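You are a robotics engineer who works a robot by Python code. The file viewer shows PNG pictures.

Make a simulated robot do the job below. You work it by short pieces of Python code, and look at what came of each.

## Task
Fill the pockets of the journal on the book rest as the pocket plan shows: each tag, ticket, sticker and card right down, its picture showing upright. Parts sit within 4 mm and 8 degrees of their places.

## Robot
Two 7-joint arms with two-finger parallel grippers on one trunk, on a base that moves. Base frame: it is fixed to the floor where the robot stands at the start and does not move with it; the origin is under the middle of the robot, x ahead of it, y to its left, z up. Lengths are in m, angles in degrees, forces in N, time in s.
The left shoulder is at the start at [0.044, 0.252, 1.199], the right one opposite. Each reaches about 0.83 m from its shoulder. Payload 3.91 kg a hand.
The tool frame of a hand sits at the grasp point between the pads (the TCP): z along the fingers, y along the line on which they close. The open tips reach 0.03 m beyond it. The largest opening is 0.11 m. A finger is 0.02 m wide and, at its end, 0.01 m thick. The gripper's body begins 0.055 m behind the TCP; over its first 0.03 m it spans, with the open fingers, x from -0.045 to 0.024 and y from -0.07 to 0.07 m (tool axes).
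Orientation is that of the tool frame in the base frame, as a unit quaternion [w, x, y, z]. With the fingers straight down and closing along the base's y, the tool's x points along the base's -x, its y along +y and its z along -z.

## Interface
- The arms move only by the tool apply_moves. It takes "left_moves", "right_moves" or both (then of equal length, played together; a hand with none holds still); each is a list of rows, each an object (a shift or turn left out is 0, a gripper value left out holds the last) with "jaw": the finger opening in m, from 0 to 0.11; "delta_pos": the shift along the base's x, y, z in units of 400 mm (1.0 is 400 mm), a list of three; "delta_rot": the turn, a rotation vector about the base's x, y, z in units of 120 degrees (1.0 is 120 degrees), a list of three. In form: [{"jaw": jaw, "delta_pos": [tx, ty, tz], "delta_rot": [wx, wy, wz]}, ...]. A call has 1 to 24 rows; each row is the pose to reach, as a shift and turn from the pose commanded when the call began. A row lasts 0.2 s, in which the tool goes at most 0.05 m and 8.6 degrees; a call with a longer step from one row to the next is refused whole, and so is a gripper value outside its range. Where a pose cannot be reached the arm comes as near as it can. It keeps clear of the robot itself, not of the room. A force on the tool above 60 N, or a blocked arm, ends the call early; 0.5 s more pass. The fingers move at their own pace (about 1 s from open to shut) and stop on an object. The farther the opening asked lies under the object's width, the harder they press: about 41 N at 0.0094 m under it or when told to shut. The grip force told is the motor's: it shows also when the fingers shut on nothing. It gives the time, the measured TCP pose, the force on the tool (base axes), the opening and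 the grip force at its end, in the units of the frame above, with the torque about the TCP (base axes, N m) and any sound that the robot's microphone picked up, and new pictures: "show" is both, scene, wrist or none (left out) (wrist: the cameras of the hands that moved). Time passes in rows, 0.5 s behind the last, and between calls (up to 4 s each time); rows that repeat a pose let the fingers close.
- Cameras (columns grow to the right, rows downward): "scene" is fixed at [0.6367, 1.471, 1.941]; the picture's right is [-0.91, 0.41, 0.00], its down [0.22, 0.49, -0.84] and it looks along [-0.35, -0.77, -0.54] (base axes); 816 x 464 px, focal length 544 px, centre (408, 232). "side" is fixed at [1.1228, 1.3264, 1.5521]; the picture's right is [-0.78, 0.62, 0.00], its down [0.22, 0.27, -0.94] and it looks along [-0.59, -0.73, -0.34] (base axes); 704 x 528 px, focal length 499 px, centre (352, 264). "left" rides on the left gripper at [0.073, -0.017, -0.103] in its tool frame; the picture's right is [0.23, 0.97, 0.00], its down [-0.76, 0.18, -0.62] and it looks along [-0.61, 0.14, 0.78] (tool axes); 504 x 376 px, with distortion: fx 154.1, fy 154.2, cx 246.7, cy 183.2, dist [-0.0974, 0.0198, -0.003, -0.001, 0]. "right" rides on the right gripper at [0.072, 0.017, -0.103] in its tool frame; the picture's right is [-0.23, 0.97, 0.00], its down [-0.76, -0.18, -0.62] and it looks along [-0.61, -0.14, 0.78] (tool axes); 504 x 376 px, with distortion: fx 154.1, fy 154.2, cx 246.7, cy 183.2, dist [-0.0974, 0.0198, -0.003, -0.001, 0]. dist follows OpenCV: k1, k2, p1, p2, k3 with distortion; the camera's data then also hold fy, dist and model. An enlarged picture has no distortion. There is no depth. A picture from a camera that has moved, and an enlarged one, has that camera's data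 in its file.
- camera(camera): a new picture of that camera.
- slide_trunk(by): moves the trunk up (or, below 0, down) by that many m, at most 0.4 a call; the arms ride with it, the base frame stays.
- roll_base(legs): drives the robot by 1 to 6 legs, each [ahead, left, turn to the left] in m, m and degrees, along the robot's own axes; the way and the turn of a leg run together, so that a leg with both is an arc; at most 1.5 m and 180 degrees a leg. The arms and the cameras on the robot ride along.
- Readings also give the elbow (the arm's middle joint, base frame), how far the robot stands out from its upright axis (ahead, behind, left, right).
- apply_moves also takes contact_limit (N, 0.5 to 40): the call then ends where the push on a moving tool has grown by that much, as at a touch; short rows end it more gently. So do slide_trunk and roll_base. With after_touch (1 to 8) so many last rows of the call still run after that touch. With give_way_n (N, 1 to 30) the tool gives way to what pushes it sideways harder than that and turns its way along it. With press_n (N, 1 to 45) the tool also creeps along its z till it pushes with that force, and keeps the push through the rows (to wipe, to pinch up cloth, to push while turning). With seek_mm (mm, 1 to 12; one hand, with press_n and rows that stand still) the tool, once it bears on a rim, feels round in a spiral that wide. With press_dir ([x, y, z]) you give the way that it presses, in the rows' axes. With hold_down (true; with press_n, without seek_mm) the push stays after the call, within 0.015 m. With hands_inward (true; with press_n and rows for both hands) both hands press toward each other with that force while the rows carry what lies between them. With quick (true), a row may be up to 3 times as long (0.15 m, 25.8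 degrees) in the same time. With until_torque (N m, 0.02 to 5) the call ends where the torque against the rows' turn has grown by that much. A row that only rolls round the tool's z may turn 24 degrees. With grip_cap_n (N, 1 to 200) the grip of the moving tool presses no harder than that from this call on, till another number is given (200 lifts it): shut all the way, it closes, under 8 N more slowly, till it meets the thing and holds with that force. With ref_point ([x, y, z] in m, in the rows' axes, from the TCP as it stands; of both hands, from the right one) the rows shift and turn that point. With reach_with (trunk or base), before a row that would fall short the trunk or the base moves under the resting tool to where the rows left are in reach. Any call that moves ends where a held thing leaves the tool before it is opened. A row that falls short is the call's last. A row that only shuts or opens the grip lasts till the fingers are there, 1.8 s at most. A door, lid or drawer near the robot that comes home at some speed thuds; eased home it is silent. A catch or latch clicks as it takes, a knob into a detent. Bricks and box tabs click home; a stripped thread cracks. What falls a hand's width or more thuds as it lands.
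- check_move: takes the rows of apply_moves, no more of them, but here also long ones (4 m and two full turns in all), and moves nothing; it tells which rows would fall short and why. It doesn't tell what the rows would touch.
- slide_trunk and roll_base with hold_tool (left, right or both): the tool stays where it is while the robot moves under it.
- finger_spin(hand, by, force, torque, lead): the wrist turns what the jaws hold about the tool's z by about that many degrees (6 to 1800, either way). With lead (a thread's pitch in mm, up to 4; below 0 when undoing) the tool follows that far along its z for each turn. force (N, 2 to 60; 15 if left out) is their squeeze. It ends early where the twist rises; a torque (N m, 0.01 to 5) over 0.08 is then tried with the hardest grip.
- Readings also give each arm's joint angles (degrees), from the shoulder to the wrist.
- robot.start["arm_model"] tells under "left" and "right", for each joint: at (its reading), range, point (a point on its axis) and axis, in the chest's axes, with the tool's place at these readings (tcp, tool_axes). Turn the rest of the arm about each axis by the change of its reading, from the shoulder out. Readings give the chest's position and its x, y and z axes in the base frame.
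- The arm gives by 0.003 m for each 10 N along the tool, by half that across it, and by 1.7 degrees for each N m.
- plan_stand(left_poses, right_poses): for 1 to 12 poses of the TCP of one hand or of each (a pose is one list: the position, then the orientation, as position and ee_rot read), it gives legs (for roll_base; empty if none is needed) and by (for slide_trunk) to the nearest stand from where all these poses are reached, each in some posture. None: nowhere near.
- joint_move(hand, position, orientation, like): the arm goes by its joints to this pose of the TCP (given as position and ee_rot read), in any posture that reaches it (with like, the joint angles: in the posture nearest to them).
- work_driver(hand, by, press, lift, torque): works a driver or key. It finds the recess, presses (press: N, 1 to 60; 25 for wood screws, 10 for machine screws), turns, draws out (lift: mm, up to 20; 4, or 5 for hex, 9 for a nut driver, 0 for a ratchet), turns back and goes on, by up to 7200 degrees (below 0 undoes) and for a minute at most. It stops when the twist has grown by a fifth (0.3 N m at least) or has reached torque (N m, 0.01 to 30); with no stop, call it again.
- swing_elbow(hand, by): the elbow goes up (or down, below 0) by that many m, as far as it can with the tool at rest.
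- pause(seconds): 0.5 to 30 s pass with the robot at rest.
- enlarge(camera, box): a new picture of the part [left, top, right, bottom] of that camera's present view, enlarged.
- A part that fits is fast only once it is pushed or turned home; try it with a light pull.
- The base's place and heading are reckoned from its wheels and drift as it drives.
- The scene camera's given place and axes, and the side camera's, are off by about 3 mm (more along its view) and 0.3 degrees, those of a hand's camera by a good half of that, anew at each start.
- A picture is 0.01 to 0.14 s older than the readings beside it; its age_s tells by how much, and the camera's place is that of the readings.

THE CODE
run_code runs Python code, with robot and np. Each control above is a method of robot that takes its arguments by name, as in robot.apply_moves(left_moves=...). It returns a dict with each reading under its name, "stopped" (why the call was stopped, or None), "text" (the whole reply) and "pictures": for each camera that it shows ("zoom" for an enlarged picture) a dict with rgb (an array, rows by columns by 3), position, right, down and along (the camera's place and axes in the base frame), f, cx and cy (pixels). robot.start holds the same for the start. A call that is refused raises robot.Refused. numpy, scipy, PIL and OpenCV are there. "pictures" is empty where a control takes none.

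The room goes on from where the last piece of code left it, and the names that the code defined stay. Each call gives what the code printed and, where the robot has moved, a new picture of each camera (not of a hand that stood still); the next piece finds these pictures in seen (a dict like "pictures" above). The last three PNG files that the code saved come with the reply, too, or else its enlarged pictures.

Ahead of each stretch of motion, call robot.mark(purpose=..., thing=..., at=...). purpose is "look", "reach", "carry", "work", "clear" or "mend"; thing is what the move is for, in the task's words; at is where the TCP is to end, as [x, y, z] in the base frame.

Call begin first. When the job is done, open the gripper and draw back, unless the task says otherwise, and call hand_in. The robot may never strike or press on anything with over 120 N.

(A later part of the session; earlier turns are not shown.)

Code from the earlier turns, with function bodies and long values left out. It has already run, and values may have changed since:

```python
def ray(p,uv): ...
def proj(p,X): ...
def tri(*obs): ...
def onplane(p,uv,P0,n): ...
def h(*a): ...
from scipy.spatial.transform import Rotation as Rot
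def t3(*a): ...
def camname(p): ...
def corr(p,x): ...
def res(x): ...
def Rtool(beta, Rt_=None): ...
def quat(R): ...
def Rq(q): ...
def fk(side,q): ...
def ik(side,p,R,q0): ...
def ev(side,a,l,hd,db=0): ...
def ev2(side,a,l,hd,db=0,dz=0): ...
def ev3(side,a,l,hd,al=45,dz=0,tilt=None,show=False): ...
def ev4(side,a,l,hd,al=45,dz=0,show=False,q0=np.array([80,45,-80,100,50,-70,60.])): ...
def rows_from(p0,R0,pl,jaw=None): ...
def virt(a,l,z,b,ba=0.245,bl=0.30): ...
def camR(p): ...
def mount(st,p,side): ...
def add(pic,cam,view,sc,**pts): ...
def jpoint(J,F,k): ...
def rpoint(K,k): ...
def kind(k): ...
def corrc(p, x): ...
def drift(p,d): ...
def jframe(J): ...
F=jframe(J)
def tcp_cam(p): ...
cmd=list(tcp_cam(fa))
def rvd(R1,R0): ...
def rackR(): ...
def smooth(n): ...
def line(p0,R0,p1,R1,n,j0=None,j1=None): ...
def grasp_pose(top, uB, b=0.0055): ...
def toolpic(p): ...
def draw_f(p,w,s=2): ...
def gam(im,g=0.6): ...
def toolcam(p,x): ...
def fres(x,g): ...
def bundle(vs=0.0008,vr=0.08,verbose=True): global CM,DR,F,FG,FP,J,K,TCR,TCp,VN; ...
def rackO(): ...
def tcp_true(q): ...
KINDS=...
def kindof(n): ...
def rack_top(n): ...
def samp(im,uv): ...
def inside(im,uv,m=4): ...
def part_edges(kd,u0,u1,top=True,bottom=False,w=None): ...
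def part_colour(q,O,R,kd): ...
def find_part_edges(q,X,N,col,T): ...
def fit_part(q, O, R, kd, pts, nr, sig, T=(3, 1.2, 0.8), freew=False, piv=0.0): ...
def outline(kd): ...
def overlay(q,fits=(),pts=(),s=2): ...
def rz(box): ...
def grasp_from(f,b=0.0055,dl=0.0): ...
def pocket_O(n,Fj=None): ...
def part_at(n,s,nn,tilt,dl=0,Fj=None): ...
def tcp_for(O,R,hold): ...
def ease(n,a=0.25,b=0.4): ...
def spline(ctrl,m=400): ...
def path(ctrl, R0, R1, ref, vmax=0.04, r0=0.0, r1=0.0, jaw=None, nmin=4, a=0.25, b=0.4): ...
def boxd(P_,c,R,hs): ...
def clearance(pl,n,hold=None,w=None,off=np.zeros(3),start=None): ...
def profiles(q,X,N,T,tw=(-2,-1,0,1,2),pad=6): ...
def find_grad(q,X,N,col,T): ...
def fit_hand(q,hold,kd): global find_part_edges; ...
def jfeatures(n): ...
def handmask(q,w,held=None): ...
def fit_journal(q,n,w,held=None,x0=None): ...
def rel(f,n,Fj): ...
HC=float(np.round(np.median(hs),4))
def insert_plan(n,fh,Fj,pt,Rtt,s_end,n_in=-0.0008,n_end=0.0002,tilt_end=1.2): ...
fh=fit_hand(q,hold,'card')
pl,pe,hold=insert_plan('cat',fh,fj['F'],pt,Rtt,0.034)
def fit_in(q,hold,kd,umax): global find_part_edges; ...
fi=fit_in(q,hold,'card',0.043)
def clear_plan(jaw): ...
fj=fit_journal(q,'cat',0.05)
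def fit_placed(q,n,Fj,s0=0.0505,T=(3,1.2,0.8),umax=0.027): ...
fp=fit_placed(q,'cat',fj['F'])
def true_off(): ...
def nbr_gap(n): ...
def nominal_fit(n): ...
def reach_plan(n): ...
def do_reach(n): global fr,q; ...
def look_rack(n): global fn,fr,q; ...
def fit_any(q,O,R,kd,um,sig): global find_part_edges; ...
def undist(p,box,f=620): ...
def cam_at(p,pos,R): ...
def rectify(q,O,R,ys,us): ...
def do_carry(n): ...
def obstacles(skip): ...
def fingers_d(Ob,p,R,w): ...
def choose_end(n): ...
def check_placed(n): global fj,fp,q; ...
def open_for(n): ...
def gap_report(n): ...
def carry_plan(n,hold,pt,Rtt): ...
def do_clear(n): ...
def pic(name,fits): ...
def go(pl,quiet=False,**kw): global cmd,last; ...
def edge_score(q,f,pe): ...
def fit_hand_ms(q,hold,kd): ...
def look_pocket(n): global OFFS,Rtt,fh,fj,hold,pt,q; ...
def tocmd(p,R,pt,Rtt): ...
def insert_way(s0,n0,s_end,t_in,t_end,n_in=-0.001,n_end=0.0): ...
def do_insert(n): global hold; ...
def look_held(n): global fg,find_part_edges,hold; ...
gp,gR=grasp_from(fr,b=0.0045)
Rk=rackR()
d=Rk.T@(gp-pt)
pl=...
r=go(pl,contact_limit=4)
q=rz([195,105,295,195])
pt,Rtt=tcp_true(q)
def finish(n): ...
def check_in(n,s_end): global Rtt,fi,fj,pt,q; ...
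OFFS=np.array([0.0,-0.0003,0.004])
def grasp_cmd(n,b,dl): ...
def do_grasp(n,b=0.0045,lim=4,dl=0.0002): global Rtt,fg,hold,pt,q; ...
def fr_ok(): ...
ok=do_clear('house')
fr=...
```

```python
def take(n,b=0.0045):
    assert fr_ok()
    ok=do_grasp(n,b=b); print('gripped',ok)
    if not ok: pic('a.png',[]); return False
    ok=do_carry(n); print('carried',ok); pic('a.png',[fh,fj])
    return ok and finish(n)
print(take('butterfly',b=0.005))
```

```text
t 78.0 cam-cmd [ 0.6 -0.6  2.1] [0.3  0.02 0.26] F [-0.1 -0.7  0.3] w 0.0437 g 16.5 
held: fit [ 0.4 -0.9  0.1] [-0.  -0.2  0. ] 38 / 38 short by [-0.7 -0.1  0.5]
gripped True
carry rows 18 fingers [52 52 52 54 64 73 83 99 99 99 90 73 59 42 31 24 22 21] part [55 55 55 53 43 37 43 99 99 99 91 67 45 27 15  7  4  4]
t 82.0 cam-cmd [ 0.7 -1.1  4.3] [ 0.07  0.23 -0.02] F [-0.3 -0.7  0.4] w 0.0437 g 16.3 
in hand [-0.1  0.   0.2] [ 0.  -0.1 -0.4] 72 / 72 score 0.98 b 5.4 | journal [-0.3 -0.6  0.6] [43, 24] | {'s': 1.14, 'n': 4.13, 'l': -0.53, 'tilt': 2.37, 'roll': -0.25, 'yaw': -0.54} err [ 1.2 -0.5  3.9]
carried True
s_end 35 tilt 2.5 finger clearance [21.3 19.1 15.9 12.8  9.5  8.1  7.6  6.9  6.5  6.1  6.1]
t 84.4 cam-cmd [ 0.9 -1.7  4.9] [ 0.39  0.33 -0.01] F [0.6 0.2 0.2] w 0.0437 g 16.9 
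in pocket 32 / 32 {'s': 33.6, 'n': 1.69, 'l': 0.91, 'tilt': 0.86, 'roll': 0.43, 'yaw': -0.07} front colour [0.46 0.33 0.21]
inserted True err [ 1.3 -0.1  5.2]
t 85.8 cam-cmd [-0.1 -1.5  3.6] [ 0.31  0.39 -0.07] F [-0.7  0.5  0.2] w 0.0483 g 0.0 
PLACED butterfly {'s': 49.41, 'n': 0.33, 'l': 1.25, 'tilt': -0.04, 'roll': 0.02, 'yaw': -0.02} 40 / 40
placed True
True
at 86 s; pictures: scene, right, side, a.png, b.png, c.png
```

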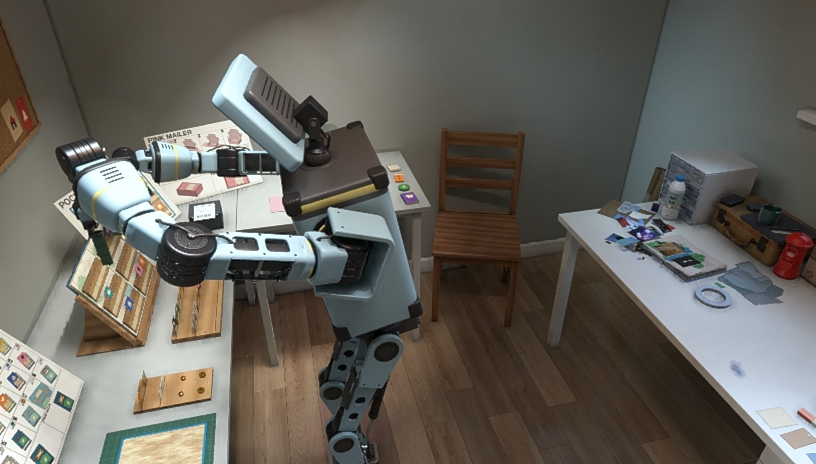

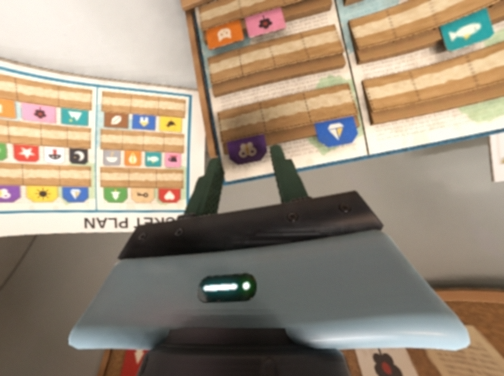

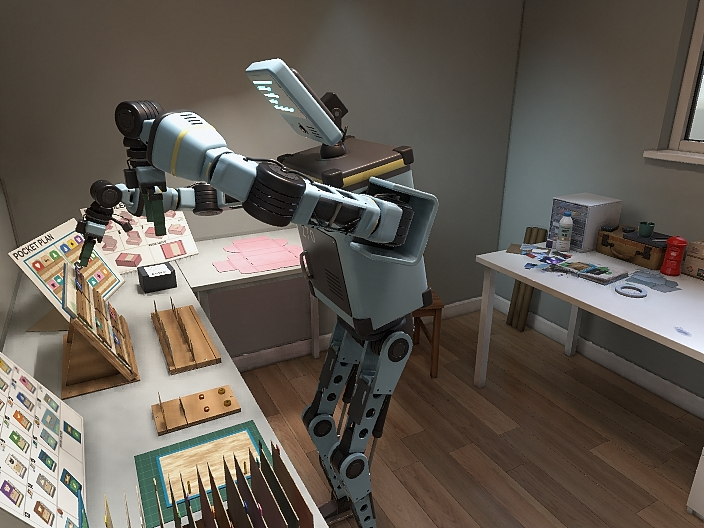

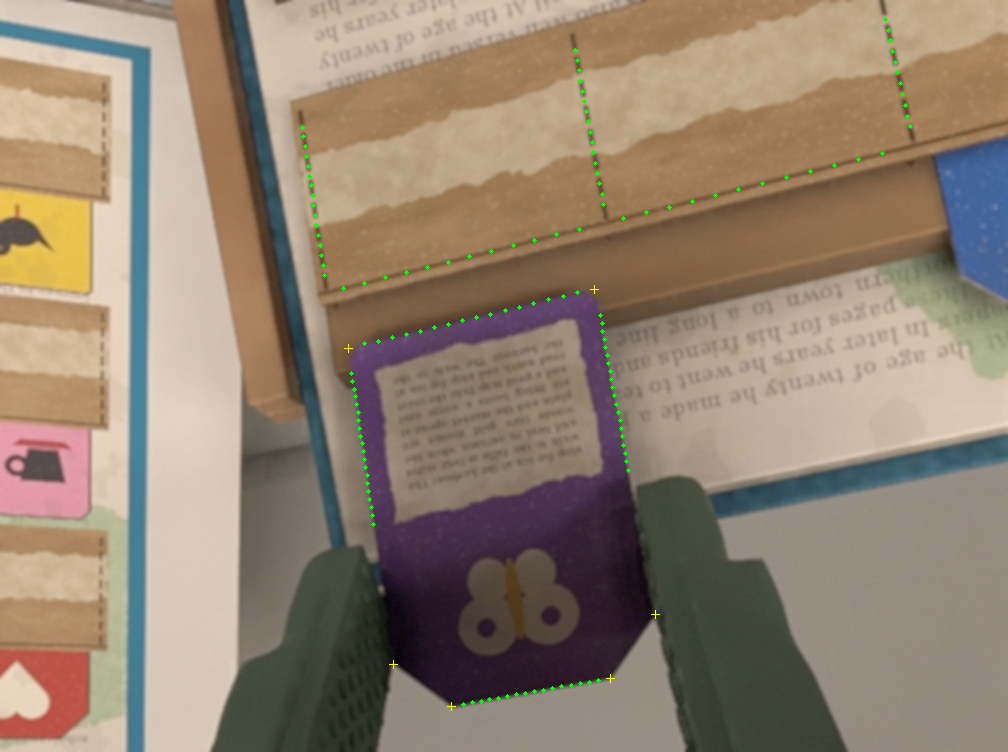

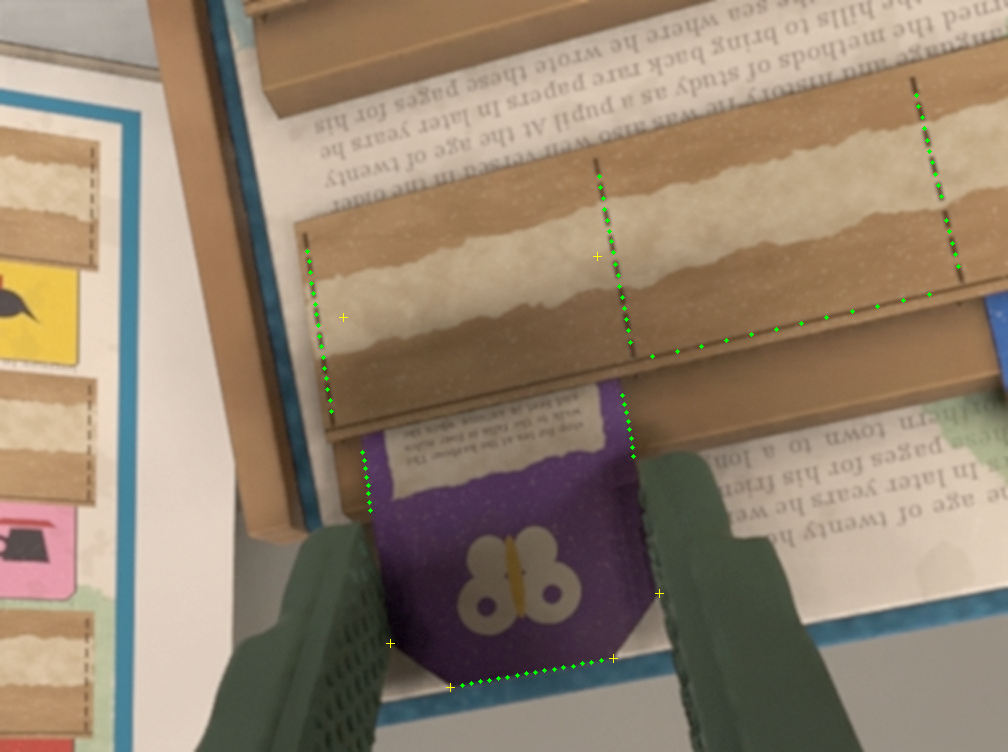

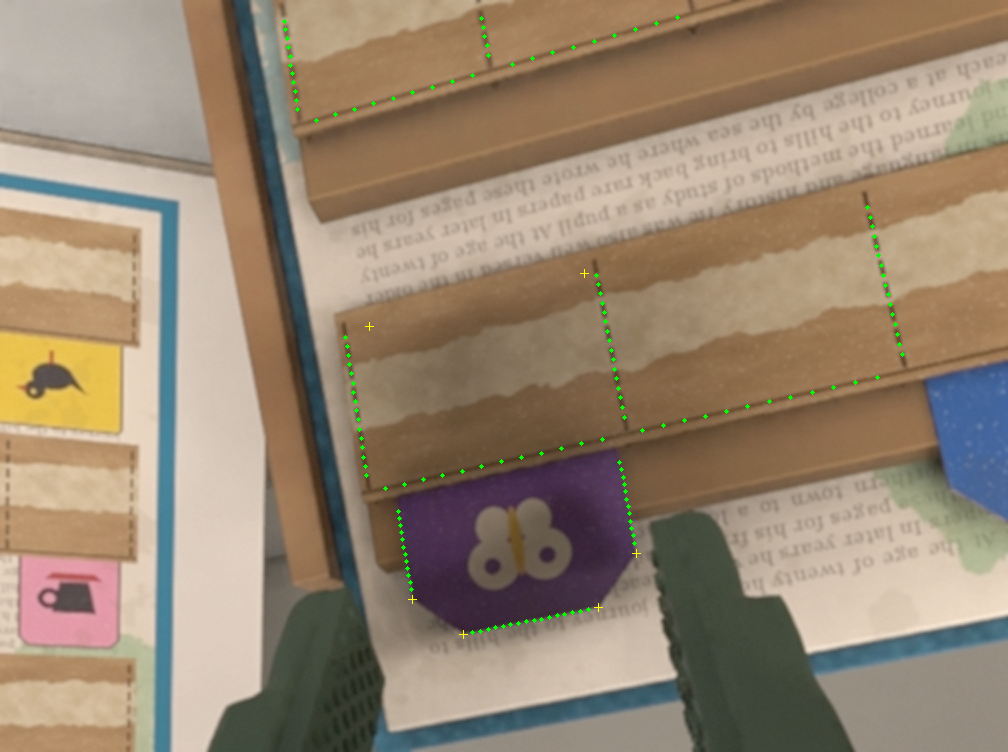

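```python
OFFR=np.array([0.0,-0.0001,0.0026])
def reach_plan(n,lift=None,dl=None):
    pt,Rtt=true_off(); jaw,dl0=open_for(n); dl=dl0 if dl is None else dl; f=nominal_fit(n); gp,gR=grasp_from(f,dl=dl,b=0.0045); Z=np.array([0,0,1.]); a_=rackR()[:,0]
    pre=gp+Z*(lift or (-KINDS[f['kd']]['uB']+0.0045+0.003)); c1=pre-rackR()@OFFR; cR1=Rot.from_rotvec(-rackR()@np.radians([0.3,0.3,0.1])).as_matrix()@gR
    ref=np.array([0,0,0.03]); A=cmd[0]+cmd[1]@ref; B=c1+cR1@ref; d=B-A; dh=d-d[2]*Z
    M=A+0.5*dh; M[2]=max(0.5*(A[2]+B[2])+0.012,0.915)
    ctrl=[A,A+0.03*F['rn'],M,B+0.040*Z+0.004*a_,B+0.018*Z,B]
    return path(ctrl,cmd[1],cR1,ref,vmax=0.045,r0=0.0,r1=0.02,jaw=jaw,b=0.45),gp,jaw,dl
def do_reach(n,**kw):
    global q,fr
    pl,gp,jaw,dl=reach_plan(n,**kw); cl=clearance(pl,n,None,jaw,off=rackR()@OFFR)[0]; print('reach rows',len(pl),'clear',cl)
    assert cl[:-4].min()>=8 and cl.min()>=2
    robot.mark(purpose='reach',thing=n+' '+kindof(n),at=[float(v) for v in gp])
    go(pl); return look_rack(n)
def grasp_cmd(n,b,dl):
    pt,Rtt=tcp_true(q); Rk=rackR(); gp,gR=grasp_from(fr,b=b,dl=dl)
    now=Rk.T@(pt-cmd[0]); wgt=np.array([0.85,1.0,0.85]); off=wgt*now+(1-wgt)*OFFR
    cR1=gR@Rtt.T@cmd[1]; cR1=Rot.from_rotvec(0.5*Rot.from_matrix(cR1@cmd[1].T).as_rotvec()).as_matrix()@cmd[1]
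    return gp-Rk@off,cR1,gp
def one(n,b=0.0043):
    global fr
    print('---',n); fr=do_reach(n); pic('a.png',[fr])
    if not fr_ok(): print('rack fit doubtful'); return False
    return take(n,b)
print(one('cup'))
```

```text
--- cup
reach rows 12 clear [21 27 45 66 85 83 59 44 25 15 12 12]
t 88.4 cam-cmd [-1.5 -0.7  3.8] [0.49 0.44 0.45] F [-0.3  0.  -0.3] w 0.0389 g 0.0 
cup fit [-0.64 -0.12 -0.9 ] [ 0.04  0.33 -0.15] 70 / 78 to go [  1.79   0.44 -18.11] true-cmd [-1.5  -0.66  3.82]
t 90.3 cam-cmd [-0.1 -0.5  4.4] [0.51 0.36 0.17] F [-0.3 -0.1  0.4] w 0.0312 g 16.9 
held: fit [1.1 0.3 1.1] [-0.4  0.8 -0. ] 46 / 46 short by [ 0.1 -0.1  0.4]
gripped True
carry rows 19 fingers [15 15 15 20 38 63 82 87 96 99 89 73 64 51 35 21 14 11 10] part [24 24 24 23 17 23 39 41 52 99 81 68 55 42 28 16  9  6  5]
t 94.6 cam-cmd [-1.1 -0.9  4.4] [0.4  0.07 0.03] F [ 0.1 -0.5 -0.7] w 0.0311 g 17.3 
in hand [-1.3  0.2  0.4] [-0.1 -1.2 -0.3] 79 / 80 score 0.88 b 5.5 | journal [ 1.  -0.8 -0.2] [69, 26] | {'s': 0.12, 'n': 6.35, 'l': 0.21, 'tilt': 3.9, 'roll': -0.26, 'yaw': -0.12} err [-1.  -0.   5.4]
carried True
s_end 31 tilt 4.0 finger clearance [9.4 6.9 4.  4.  3.9 4.  3.7 3.8 3.5 3.3]
t 96.7 cam-cmd [ 0.7 -1.5  5.7] [ 0.35  0.5  -0.09] F [-0.4 -0.1  1.1] w 0.0311 g 16.5 
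in pocket 44 / 44 {'s': 30.14, 'n': 1.33, 'l': 0.23, 'tilt': 1.71, 'roll': -0.05, 'yaw': -0.03} front colour [0.47 0.33 0.2 ]
inserted True err [-0.   0.2  5.7]
t 98.3 cam-cmd [ 0.7 -1.7  3.7] [ 0.33  0.32 -0.06] F [-0.1  0.5  0.8] w 0.035 g 0.1 
PLACED cup {'s': 49.35, 'n': 0.37, 'l': 0.5, 'tilt': -0.04, 'roll': 0.11, 'yaw': -0.03} 47 / 48
placed True
True
at 98 s; pictures: scene, right, side, a.png, b.png, c.png
```

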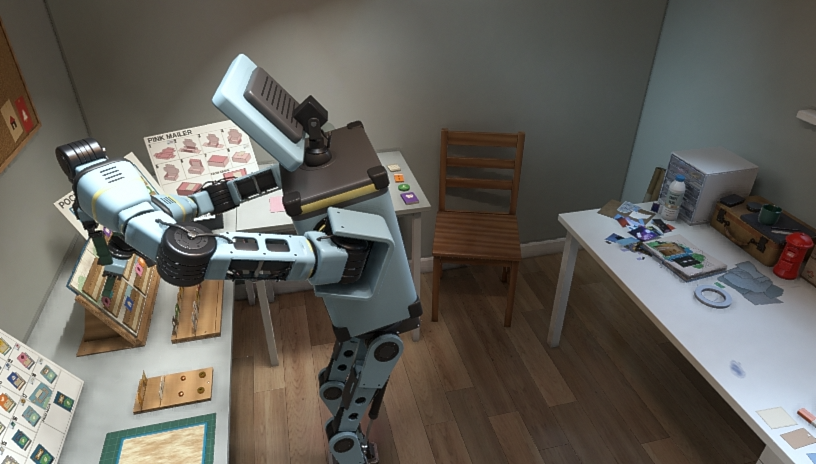

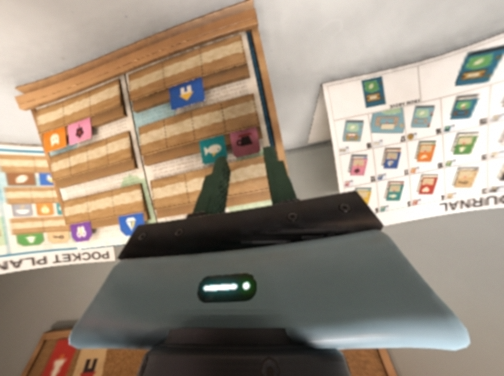

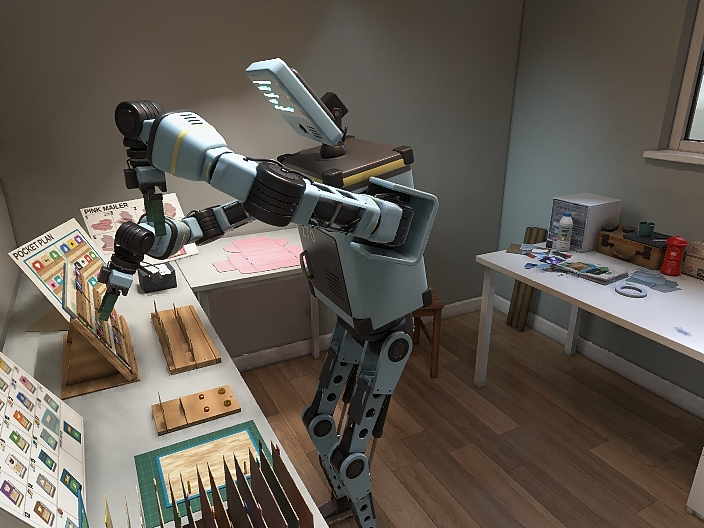

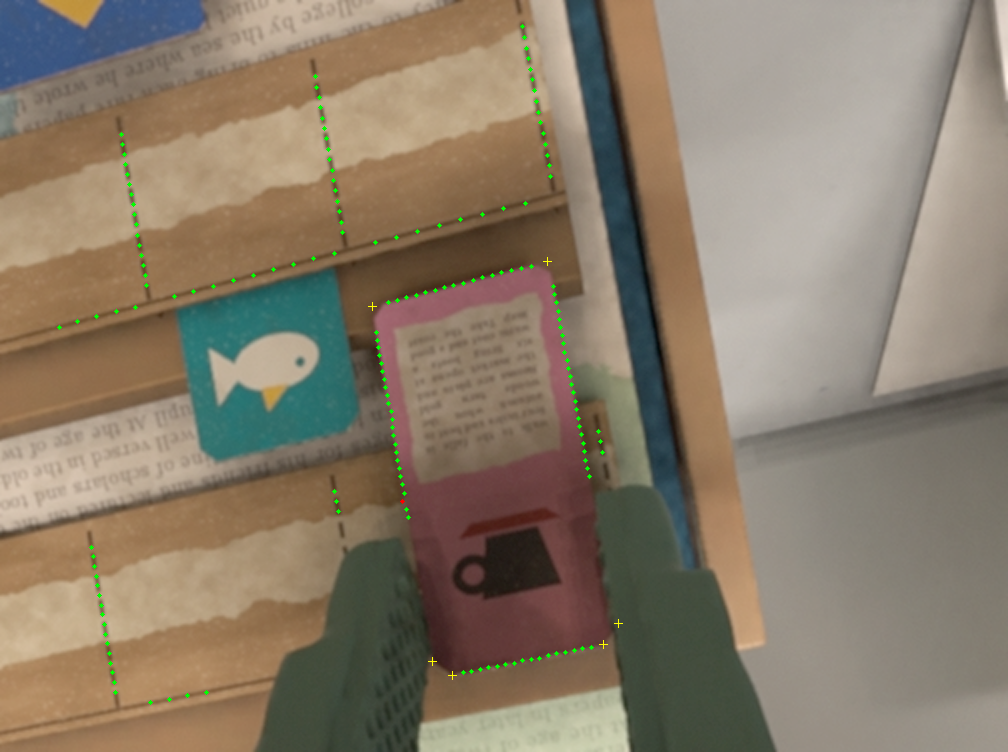

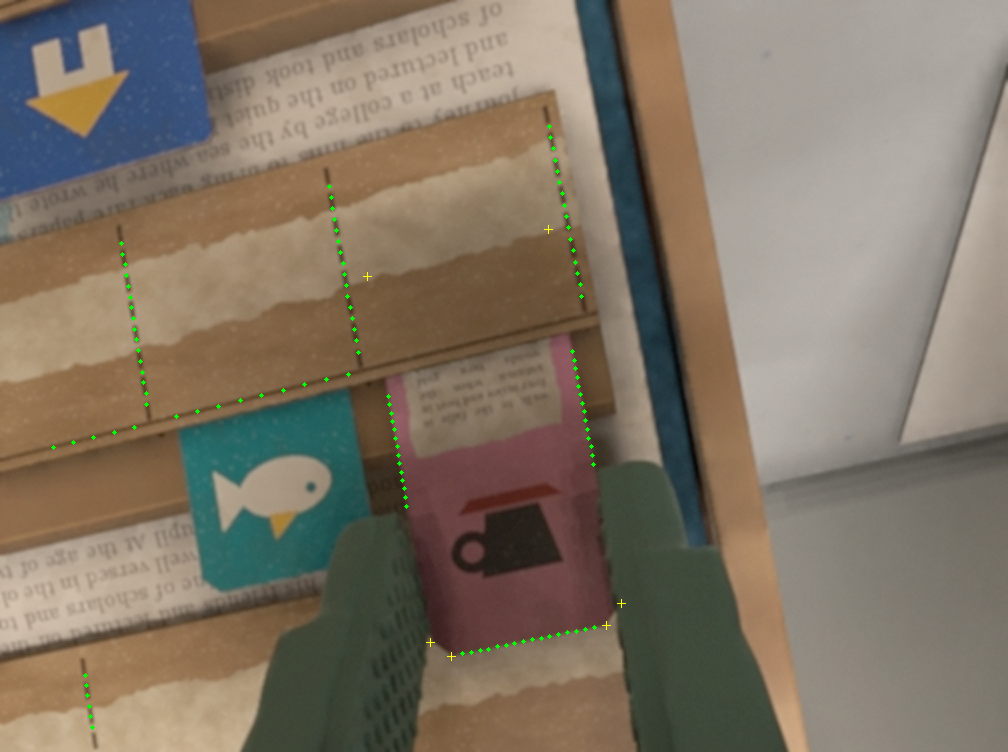

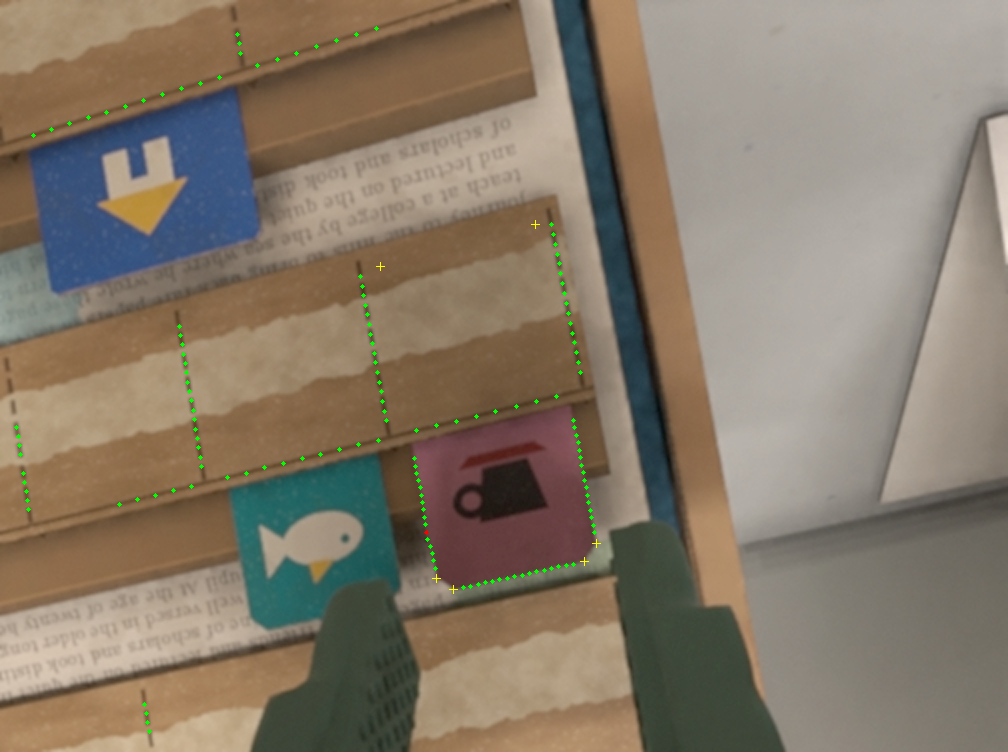

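```python
OFFR=np.array([-0.0003,-0.0002,0.0038])
print(one('umbrella'))
```

```text
--- umbrella
reach rows 10 clear [26 32 52 77 58 49 30 17 12 12]
t 100.6 cam-cmd [ 1.2 -0.3  3.2] [0.26 0.19 0.03] F [-0.3 -0.2 -1.1] w 0.0391 g 0.0 
umbrella fit [ 0.1  -0.77  0.09] [-0.19 -1.18 -0.31] 64 / 78 to go [ -0.19  -0.7  -15.31] true-cmd [ 1.17 -0.3   3.2 ]
t 102.4 cam-cmd [1.7 0.6 4.3] [0.28 0.18 0.11] F [-0.2  0.2  1. ] w 0.0312 g 16.4 
held: fit [1.1 0.9 0.4] [ 0.7  0.2 -0. ] 46 / 46 short by [ 0.5 -0.1 -0.6]
gripped True
carry rows 15 fingers [15 15 16 28 53 79 89 99 79 64 43 24 13  9  8] part [24 24 24 22 23 36 43 99 73 54 35 19  8  4  3]
t 105.9 cam-cmd [ 0.9 -0.1  3.6] [ 0.36 -0.    0.21] F [-0.   0.8  0.2] w 0.0311 g 16.8 
in hand [-2.6 -0.1  0.6] [ 0.4 -1.1  0.2] 78 / 80 score 0.77 b 6.4 | journal [-0.3 -0.2 -0. ] [90, 45] | {'s': 1.73, 'n': 4.85, 'l': 0.69, 'tilt': 3.7, 'roll': 0.26, 'yaw': 0.67} err [0.8 0.1 3.3]
carried True
s_end 33 tilt 4.7 finger clearance [8.3 6.4 4.  3.9 4.1 3.8 3.5 3.5 3.3 3.3 3.3]
t 108.4 cam-cmd [-0.2 -0.1  4. ] [0.47 0.12 0.3 ] F [ 0.7  0.2 -1.1] w 0.0311 g 16.6 
in pocket 41 / 42 {'s': 32.3, 'n': 0.78, 'l': 0.49, 'tilt': 2.89, 'roll': 0.0, 'yaw': 0.33} front colour [0.48 0.33 0.19]
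inserted True err [-0.4  0.4  4.7]
t 109.7 cam-cmd [-0.2 -0.6  5.4] [0.54 0.21 0.23] F [ 0.5 -0.1  0.3] w 0.035 g 0.0 
PLACED umbrella {'s': 49.58, 'n': 0.15, 'l': 0.36, 'tilt': 0.0, 'roll': 0.1, 'yaw': 0.02} 48 / 48
placed True
True
at 110 s; pictures: scene, right, side, a.png, b.png, c.png
```

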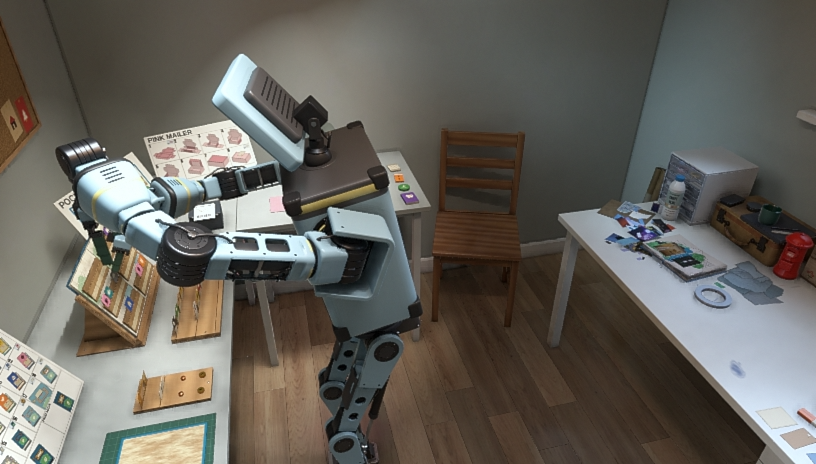

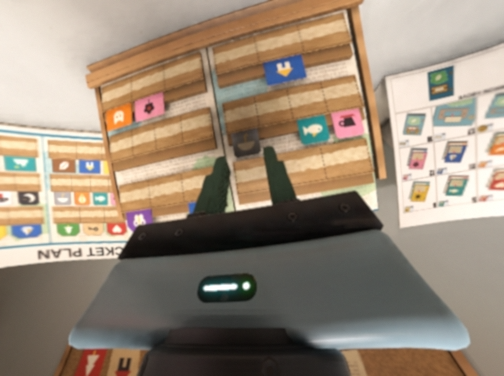

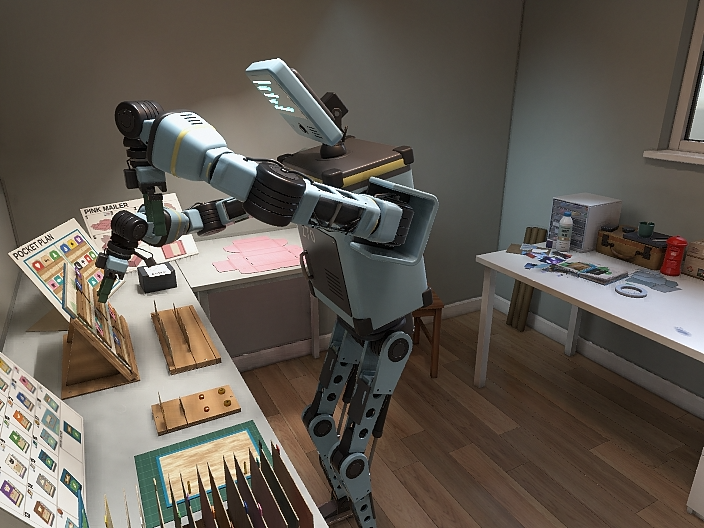

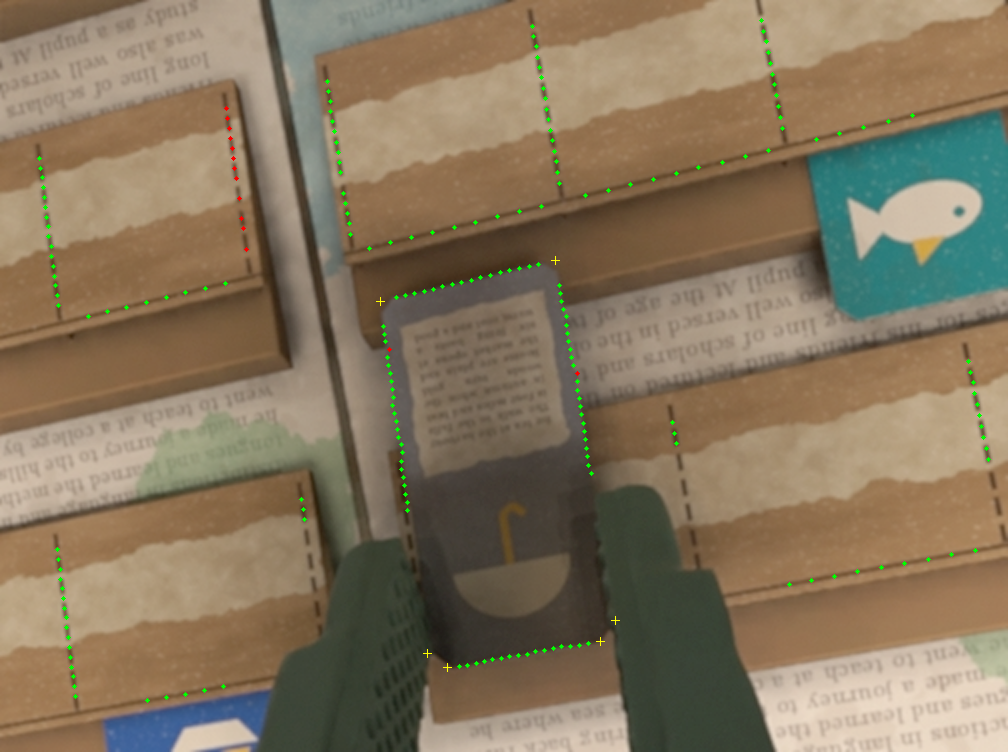

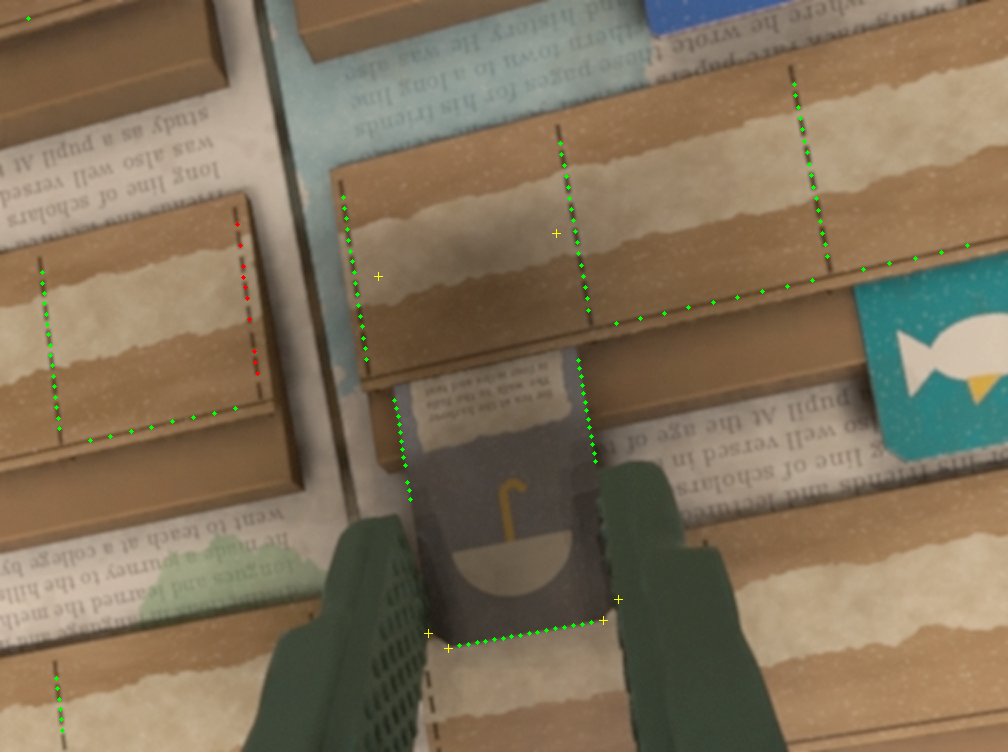

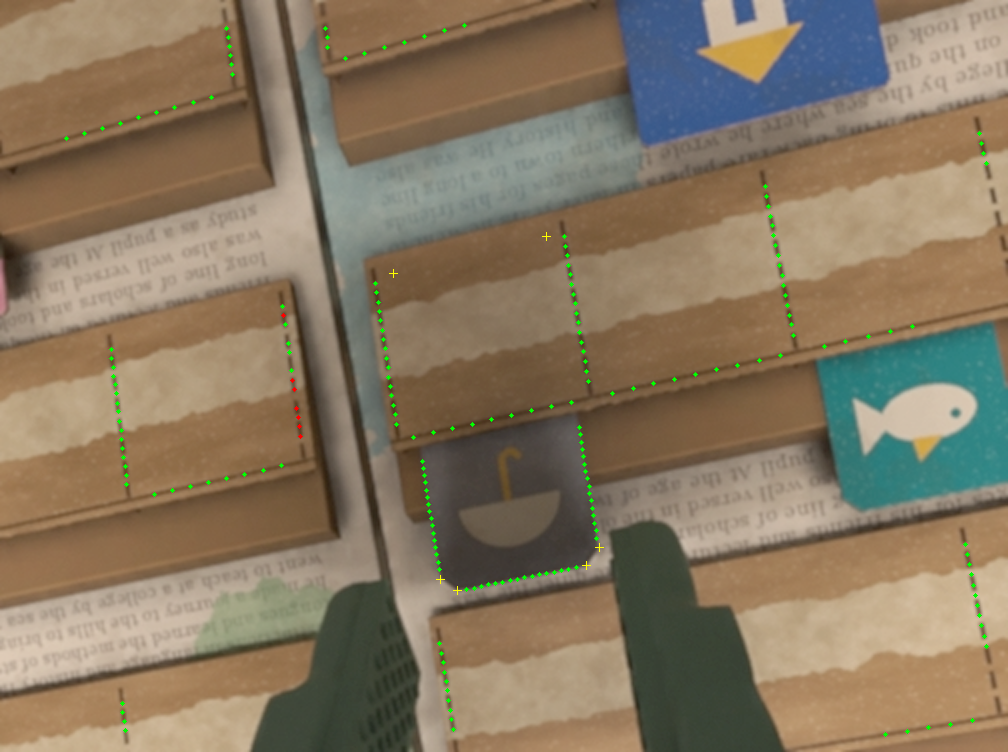

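```python
print(one('mushroom'))
```

```text
--- mushroom
reach rows 10 clear [27 34 54 78 59 48 29 14  9  8]
t 112.0 cam-cmd [ 0.8 -0.5  2.3] [0.09 0.42 0.06] F [-0.1 -0.5 -0.6] w 0.039 g 0.0 
mushroom fit [-0.05 -0.59  0.29] [-0.11 -0.7   0.01] 73 / 74 to go [ -0.    -0.26 -15.96] true-cmd [ 0.78 -0.55  2.26]
t 113.9 cam-cmd [-0.6 -1.1  3.4] [ 0.4   0.35 -0.01] F [-0.9  0.4  0. ] w 0.0311 g 16.0 
held: fit [-0.3 -0.4  0.3] [-0.2  1.4 -0. ] 43 / 44 short by [ 0.8 -0.2 -0.6]
gripped True
carry rows 16 fingers [ 7  7  9 22 46 73 84 95 92 76 62 42 25 15 11 11] part [16 16 15 14 15 36 39 53 87 68 51 34 19 10  6  5]
t 117.5 cam-cmd [ 0.7 -0.2  2.6] [0.33 0.   0.25] F [ 0.2 -0.3  0.2] w 0.0311 g 16.6 
in hand [-0.5  0.2  0.7] [-0.1  0.2 -0.1] 78 / 78 score 0.88 b 4.2 | journal [-0.8 -1.1 -0.3] [105, 38] | {'s': 2.6, 'n': 4.74, 'l': 1.06, 'tilt': 2.43, 'roll': -0.46, 'yaw': 0.06} err [0.1 1.  2. ]
carried True
s_end 35 tilt 2.5 finger clearance [8.1 6.2 3.8 3.9 3.8 3.8 3.8 3.9 3.8 3.8 3.8]
t 119.8 cam-cmd [-0.2 -1.   4.4] [0.1  0.17 0.  ] F [ 1.8 -0.5  0. ] w 0.0311 g 16.4 
in pocket 36 / 36 {'s': 33.69, 'n': 1.93, 'l': -1.21, 'tilt': 0.66, 'roll': -0.18, 'yaw': -0.49} front colour [0.48 0.33 0.2 ]
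inserted True err [ 0.7 -0.2  3.9]
t 121.4 cam-cmd [ 0.9 -2.8  3.7] [ 0.08  0.06 -0.22] F [-0.2  1.  -1.2] w 0.0354 g 0.0 
PLACED mushroom {'s': 49.09, 'n': 0.29, 'l': -1.27, 'tilt': -0.03, 'roll': -0.17, 'yaw': -0.01} 39 / 44
placed True
True
at 121 s; pictures: scene, right, side, a.png, b.png, c.png
```

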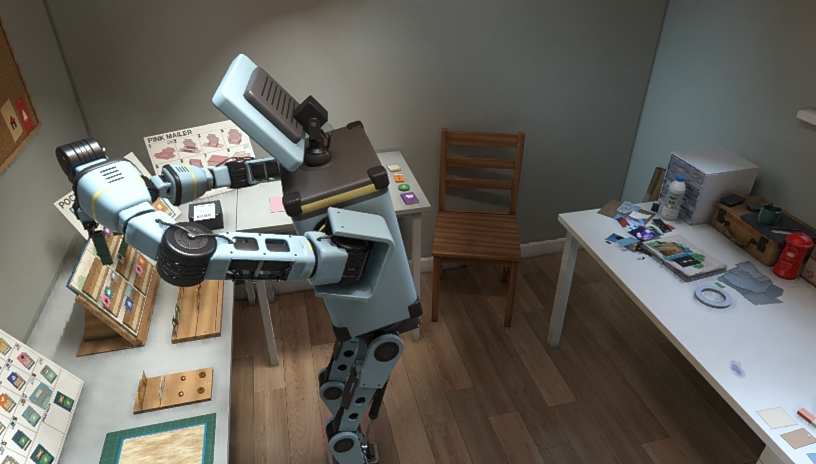

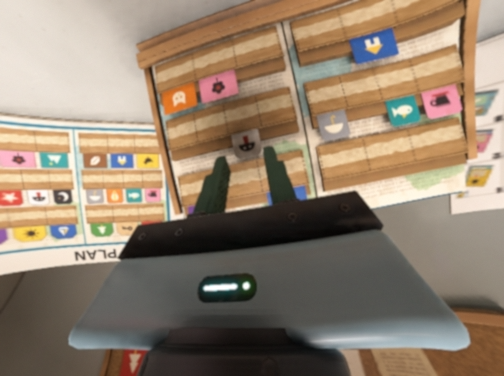

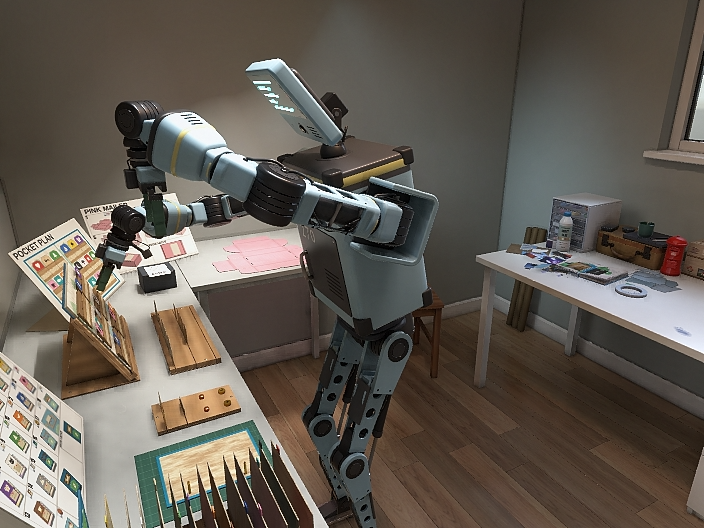

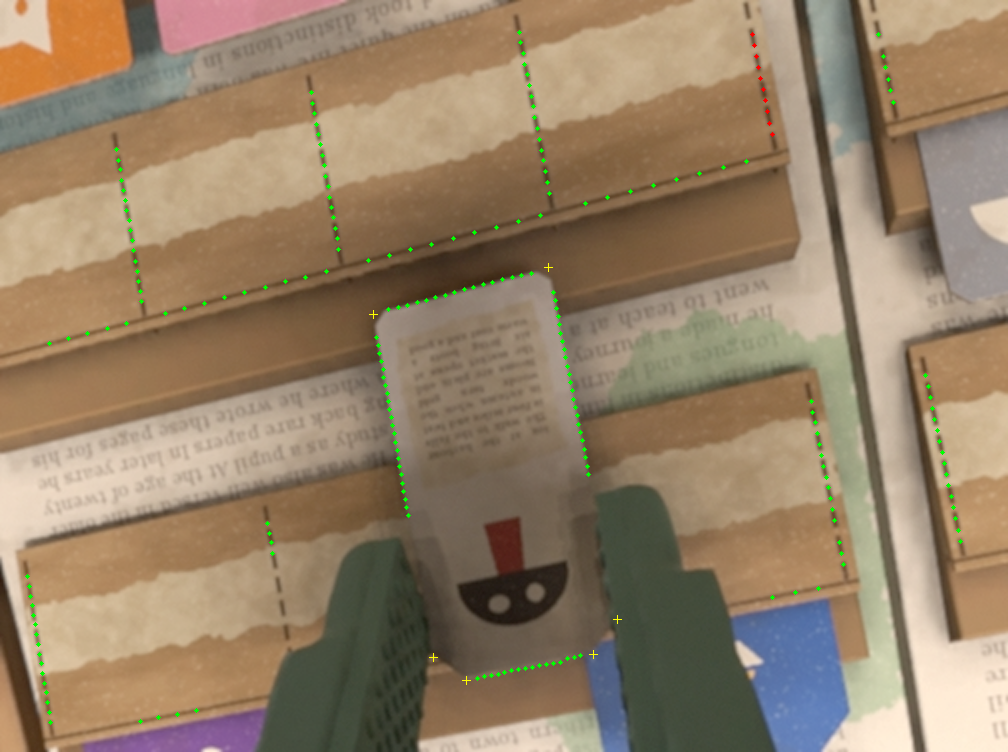

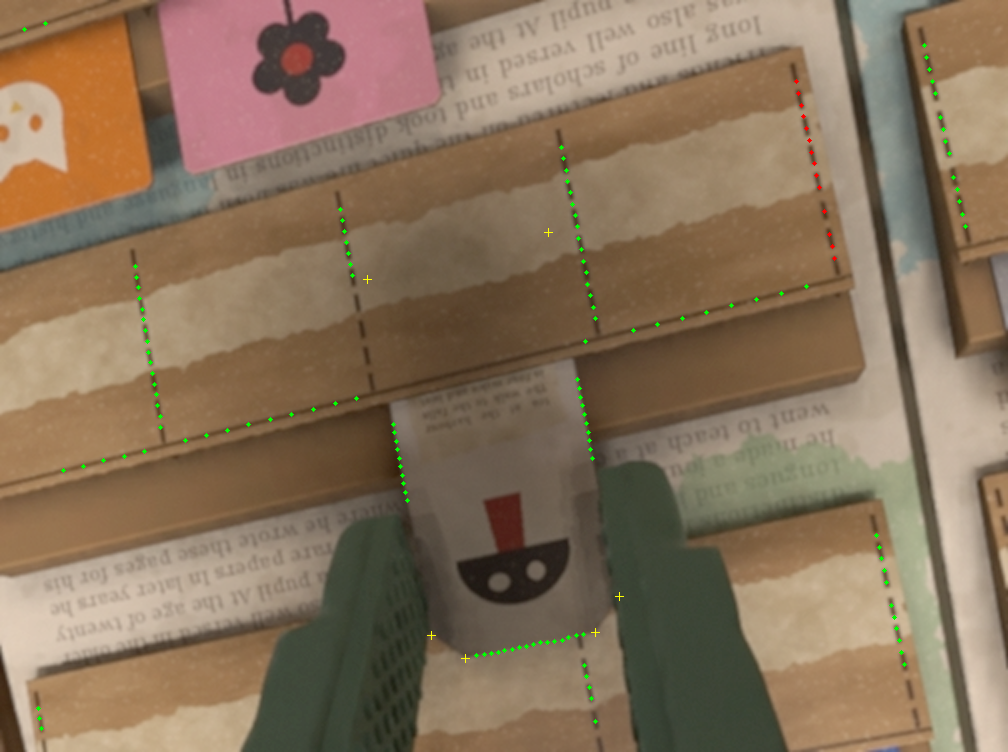

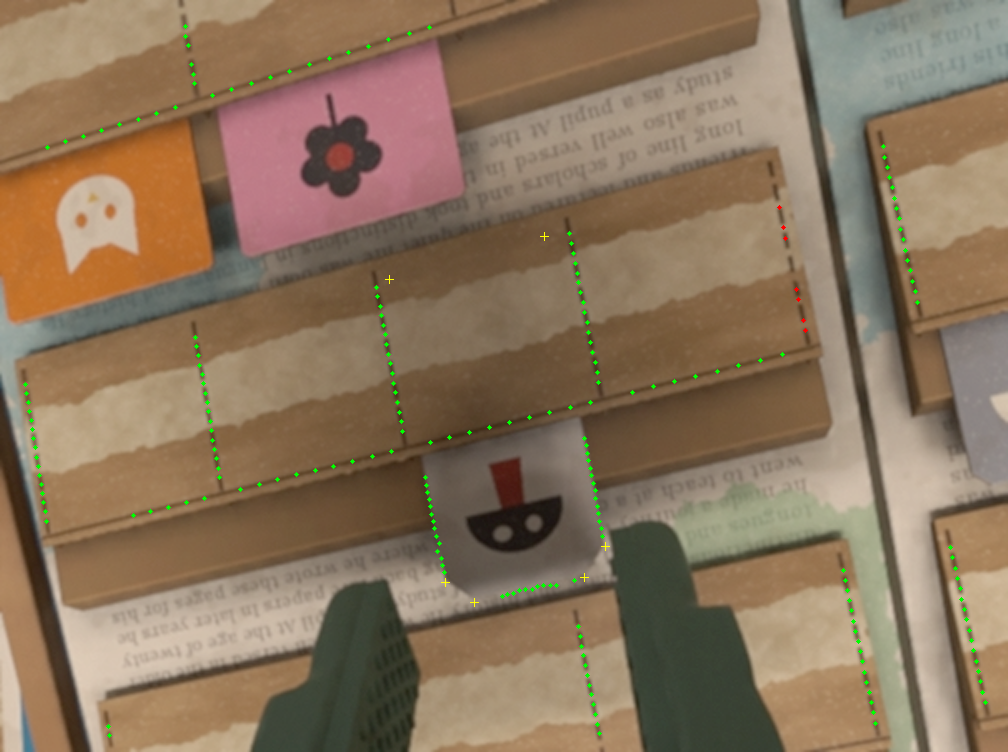

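```python
EDGE=0.00012
def tocmd(p,R,pt,Rtt):
    Rk=rackR(); eps=Rk.T@fj['x'][:3]; now=Rk.T@(pt-cmd[0])-eps; w=np.array([0.6,0.35,0.6]); off=eps+w*now+(1-w)*np.array([0.3e-3,0.0,0.0045])
    return p-Rk@off,R@Rtt.T@cmd[1]
OFFR=np.array([0.0,-0.0002,0.0034])
print(one('apple'))
```

```text
--- apple
reach rows 10 clear [27 33 54 77 57 49 25  9  5  4]
t 123.7 cam-cmd [ 0.3 -0.6  2. ] [0.34 0.02 0.39] F [-0.4 -0.9 -1. ] w 0.0392 g 0.1 
apple fit [ 0.04 -0.15 -0.38] [-0.05 -0.87 -0.17] 71 / 74 to go [  0.87   0.2  -16.73] true-cmd [ 0.32 -0.56  1.95]
t 125.6 cam-cmd [-0.  -1.1  1.5] [ 0.41  0.01 -0.07] F [ 0.2 -0.6 -0.1] w 0.0312 g 16.6 
held: fit [ 0.2 -0.6 -1. ] [-0.3  1.1  0. ] 44 / 44 short by [ 0.5 -0.3 -0.3]
gripped True
carry rows 14 fingers [ 9  9  9 21 50 78 87 90 71 47 27 15 10 10] part [19 19 19 19 24 36 43 85 61 39 21 10  5  5]
t 128.7 cam-cmd [ 0.7 -1.   1.8] [ 0.38  0.19 -0.03] F [-0.6 -0.4 -0.4] w 0.0312 g 16.4 
in hand [-0.7  0.1  0.2] [-0.1 -0.4 -0.4] 78 / 78 score 0.83 b 4.6 | journal [ 0.6 -0.4  0. ] [51, 33] | {'s': 1.88, 'n': 4.6, 'l': -0.79, 'tilt': 2.69, 'roll': -0.31, 'yaw': -0.19} err [ 0.9 -0.5  2.4]
carried True
s_end 35 tilt 2.5 finger clearance [7.5 5.8 3.3 3.6 3.3 3.4 3.3 3.5 3.3 3.4 3.4]
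t 131.0 cam-cmd [0.6 0.3 4.7] [ 0.28  0.15 -0.22] F [1.4 0.8 0.3] w 0.0312 g 16.1 
in pocket 35 / 36 {'s': 33.39, 'n': 1.02, 'l': 0.86, 'tilt': 1.03, 'roll': 0.15, 'yaw': -0.28} front colour [0.47 0.33 0.21]
inserted True err [1.1 0.7 4.7]
t 132.7 cam-cmd [-0.3 -1.2  3. ] [ 0.23  0.22 -0.11] F [ 0.5 -0.3  0. ] w 0.0352 g 0.0 
PLACED apple {'s': 49.61, 'n': 0.16, 'l': 0.98, 'tilt': -0.0, 'roll': -0.04, 'yaw': 0.01} 44 / 44
placed True
True
at 133 s; pictures: scene, right, side, a.png, b.png, c.png
```

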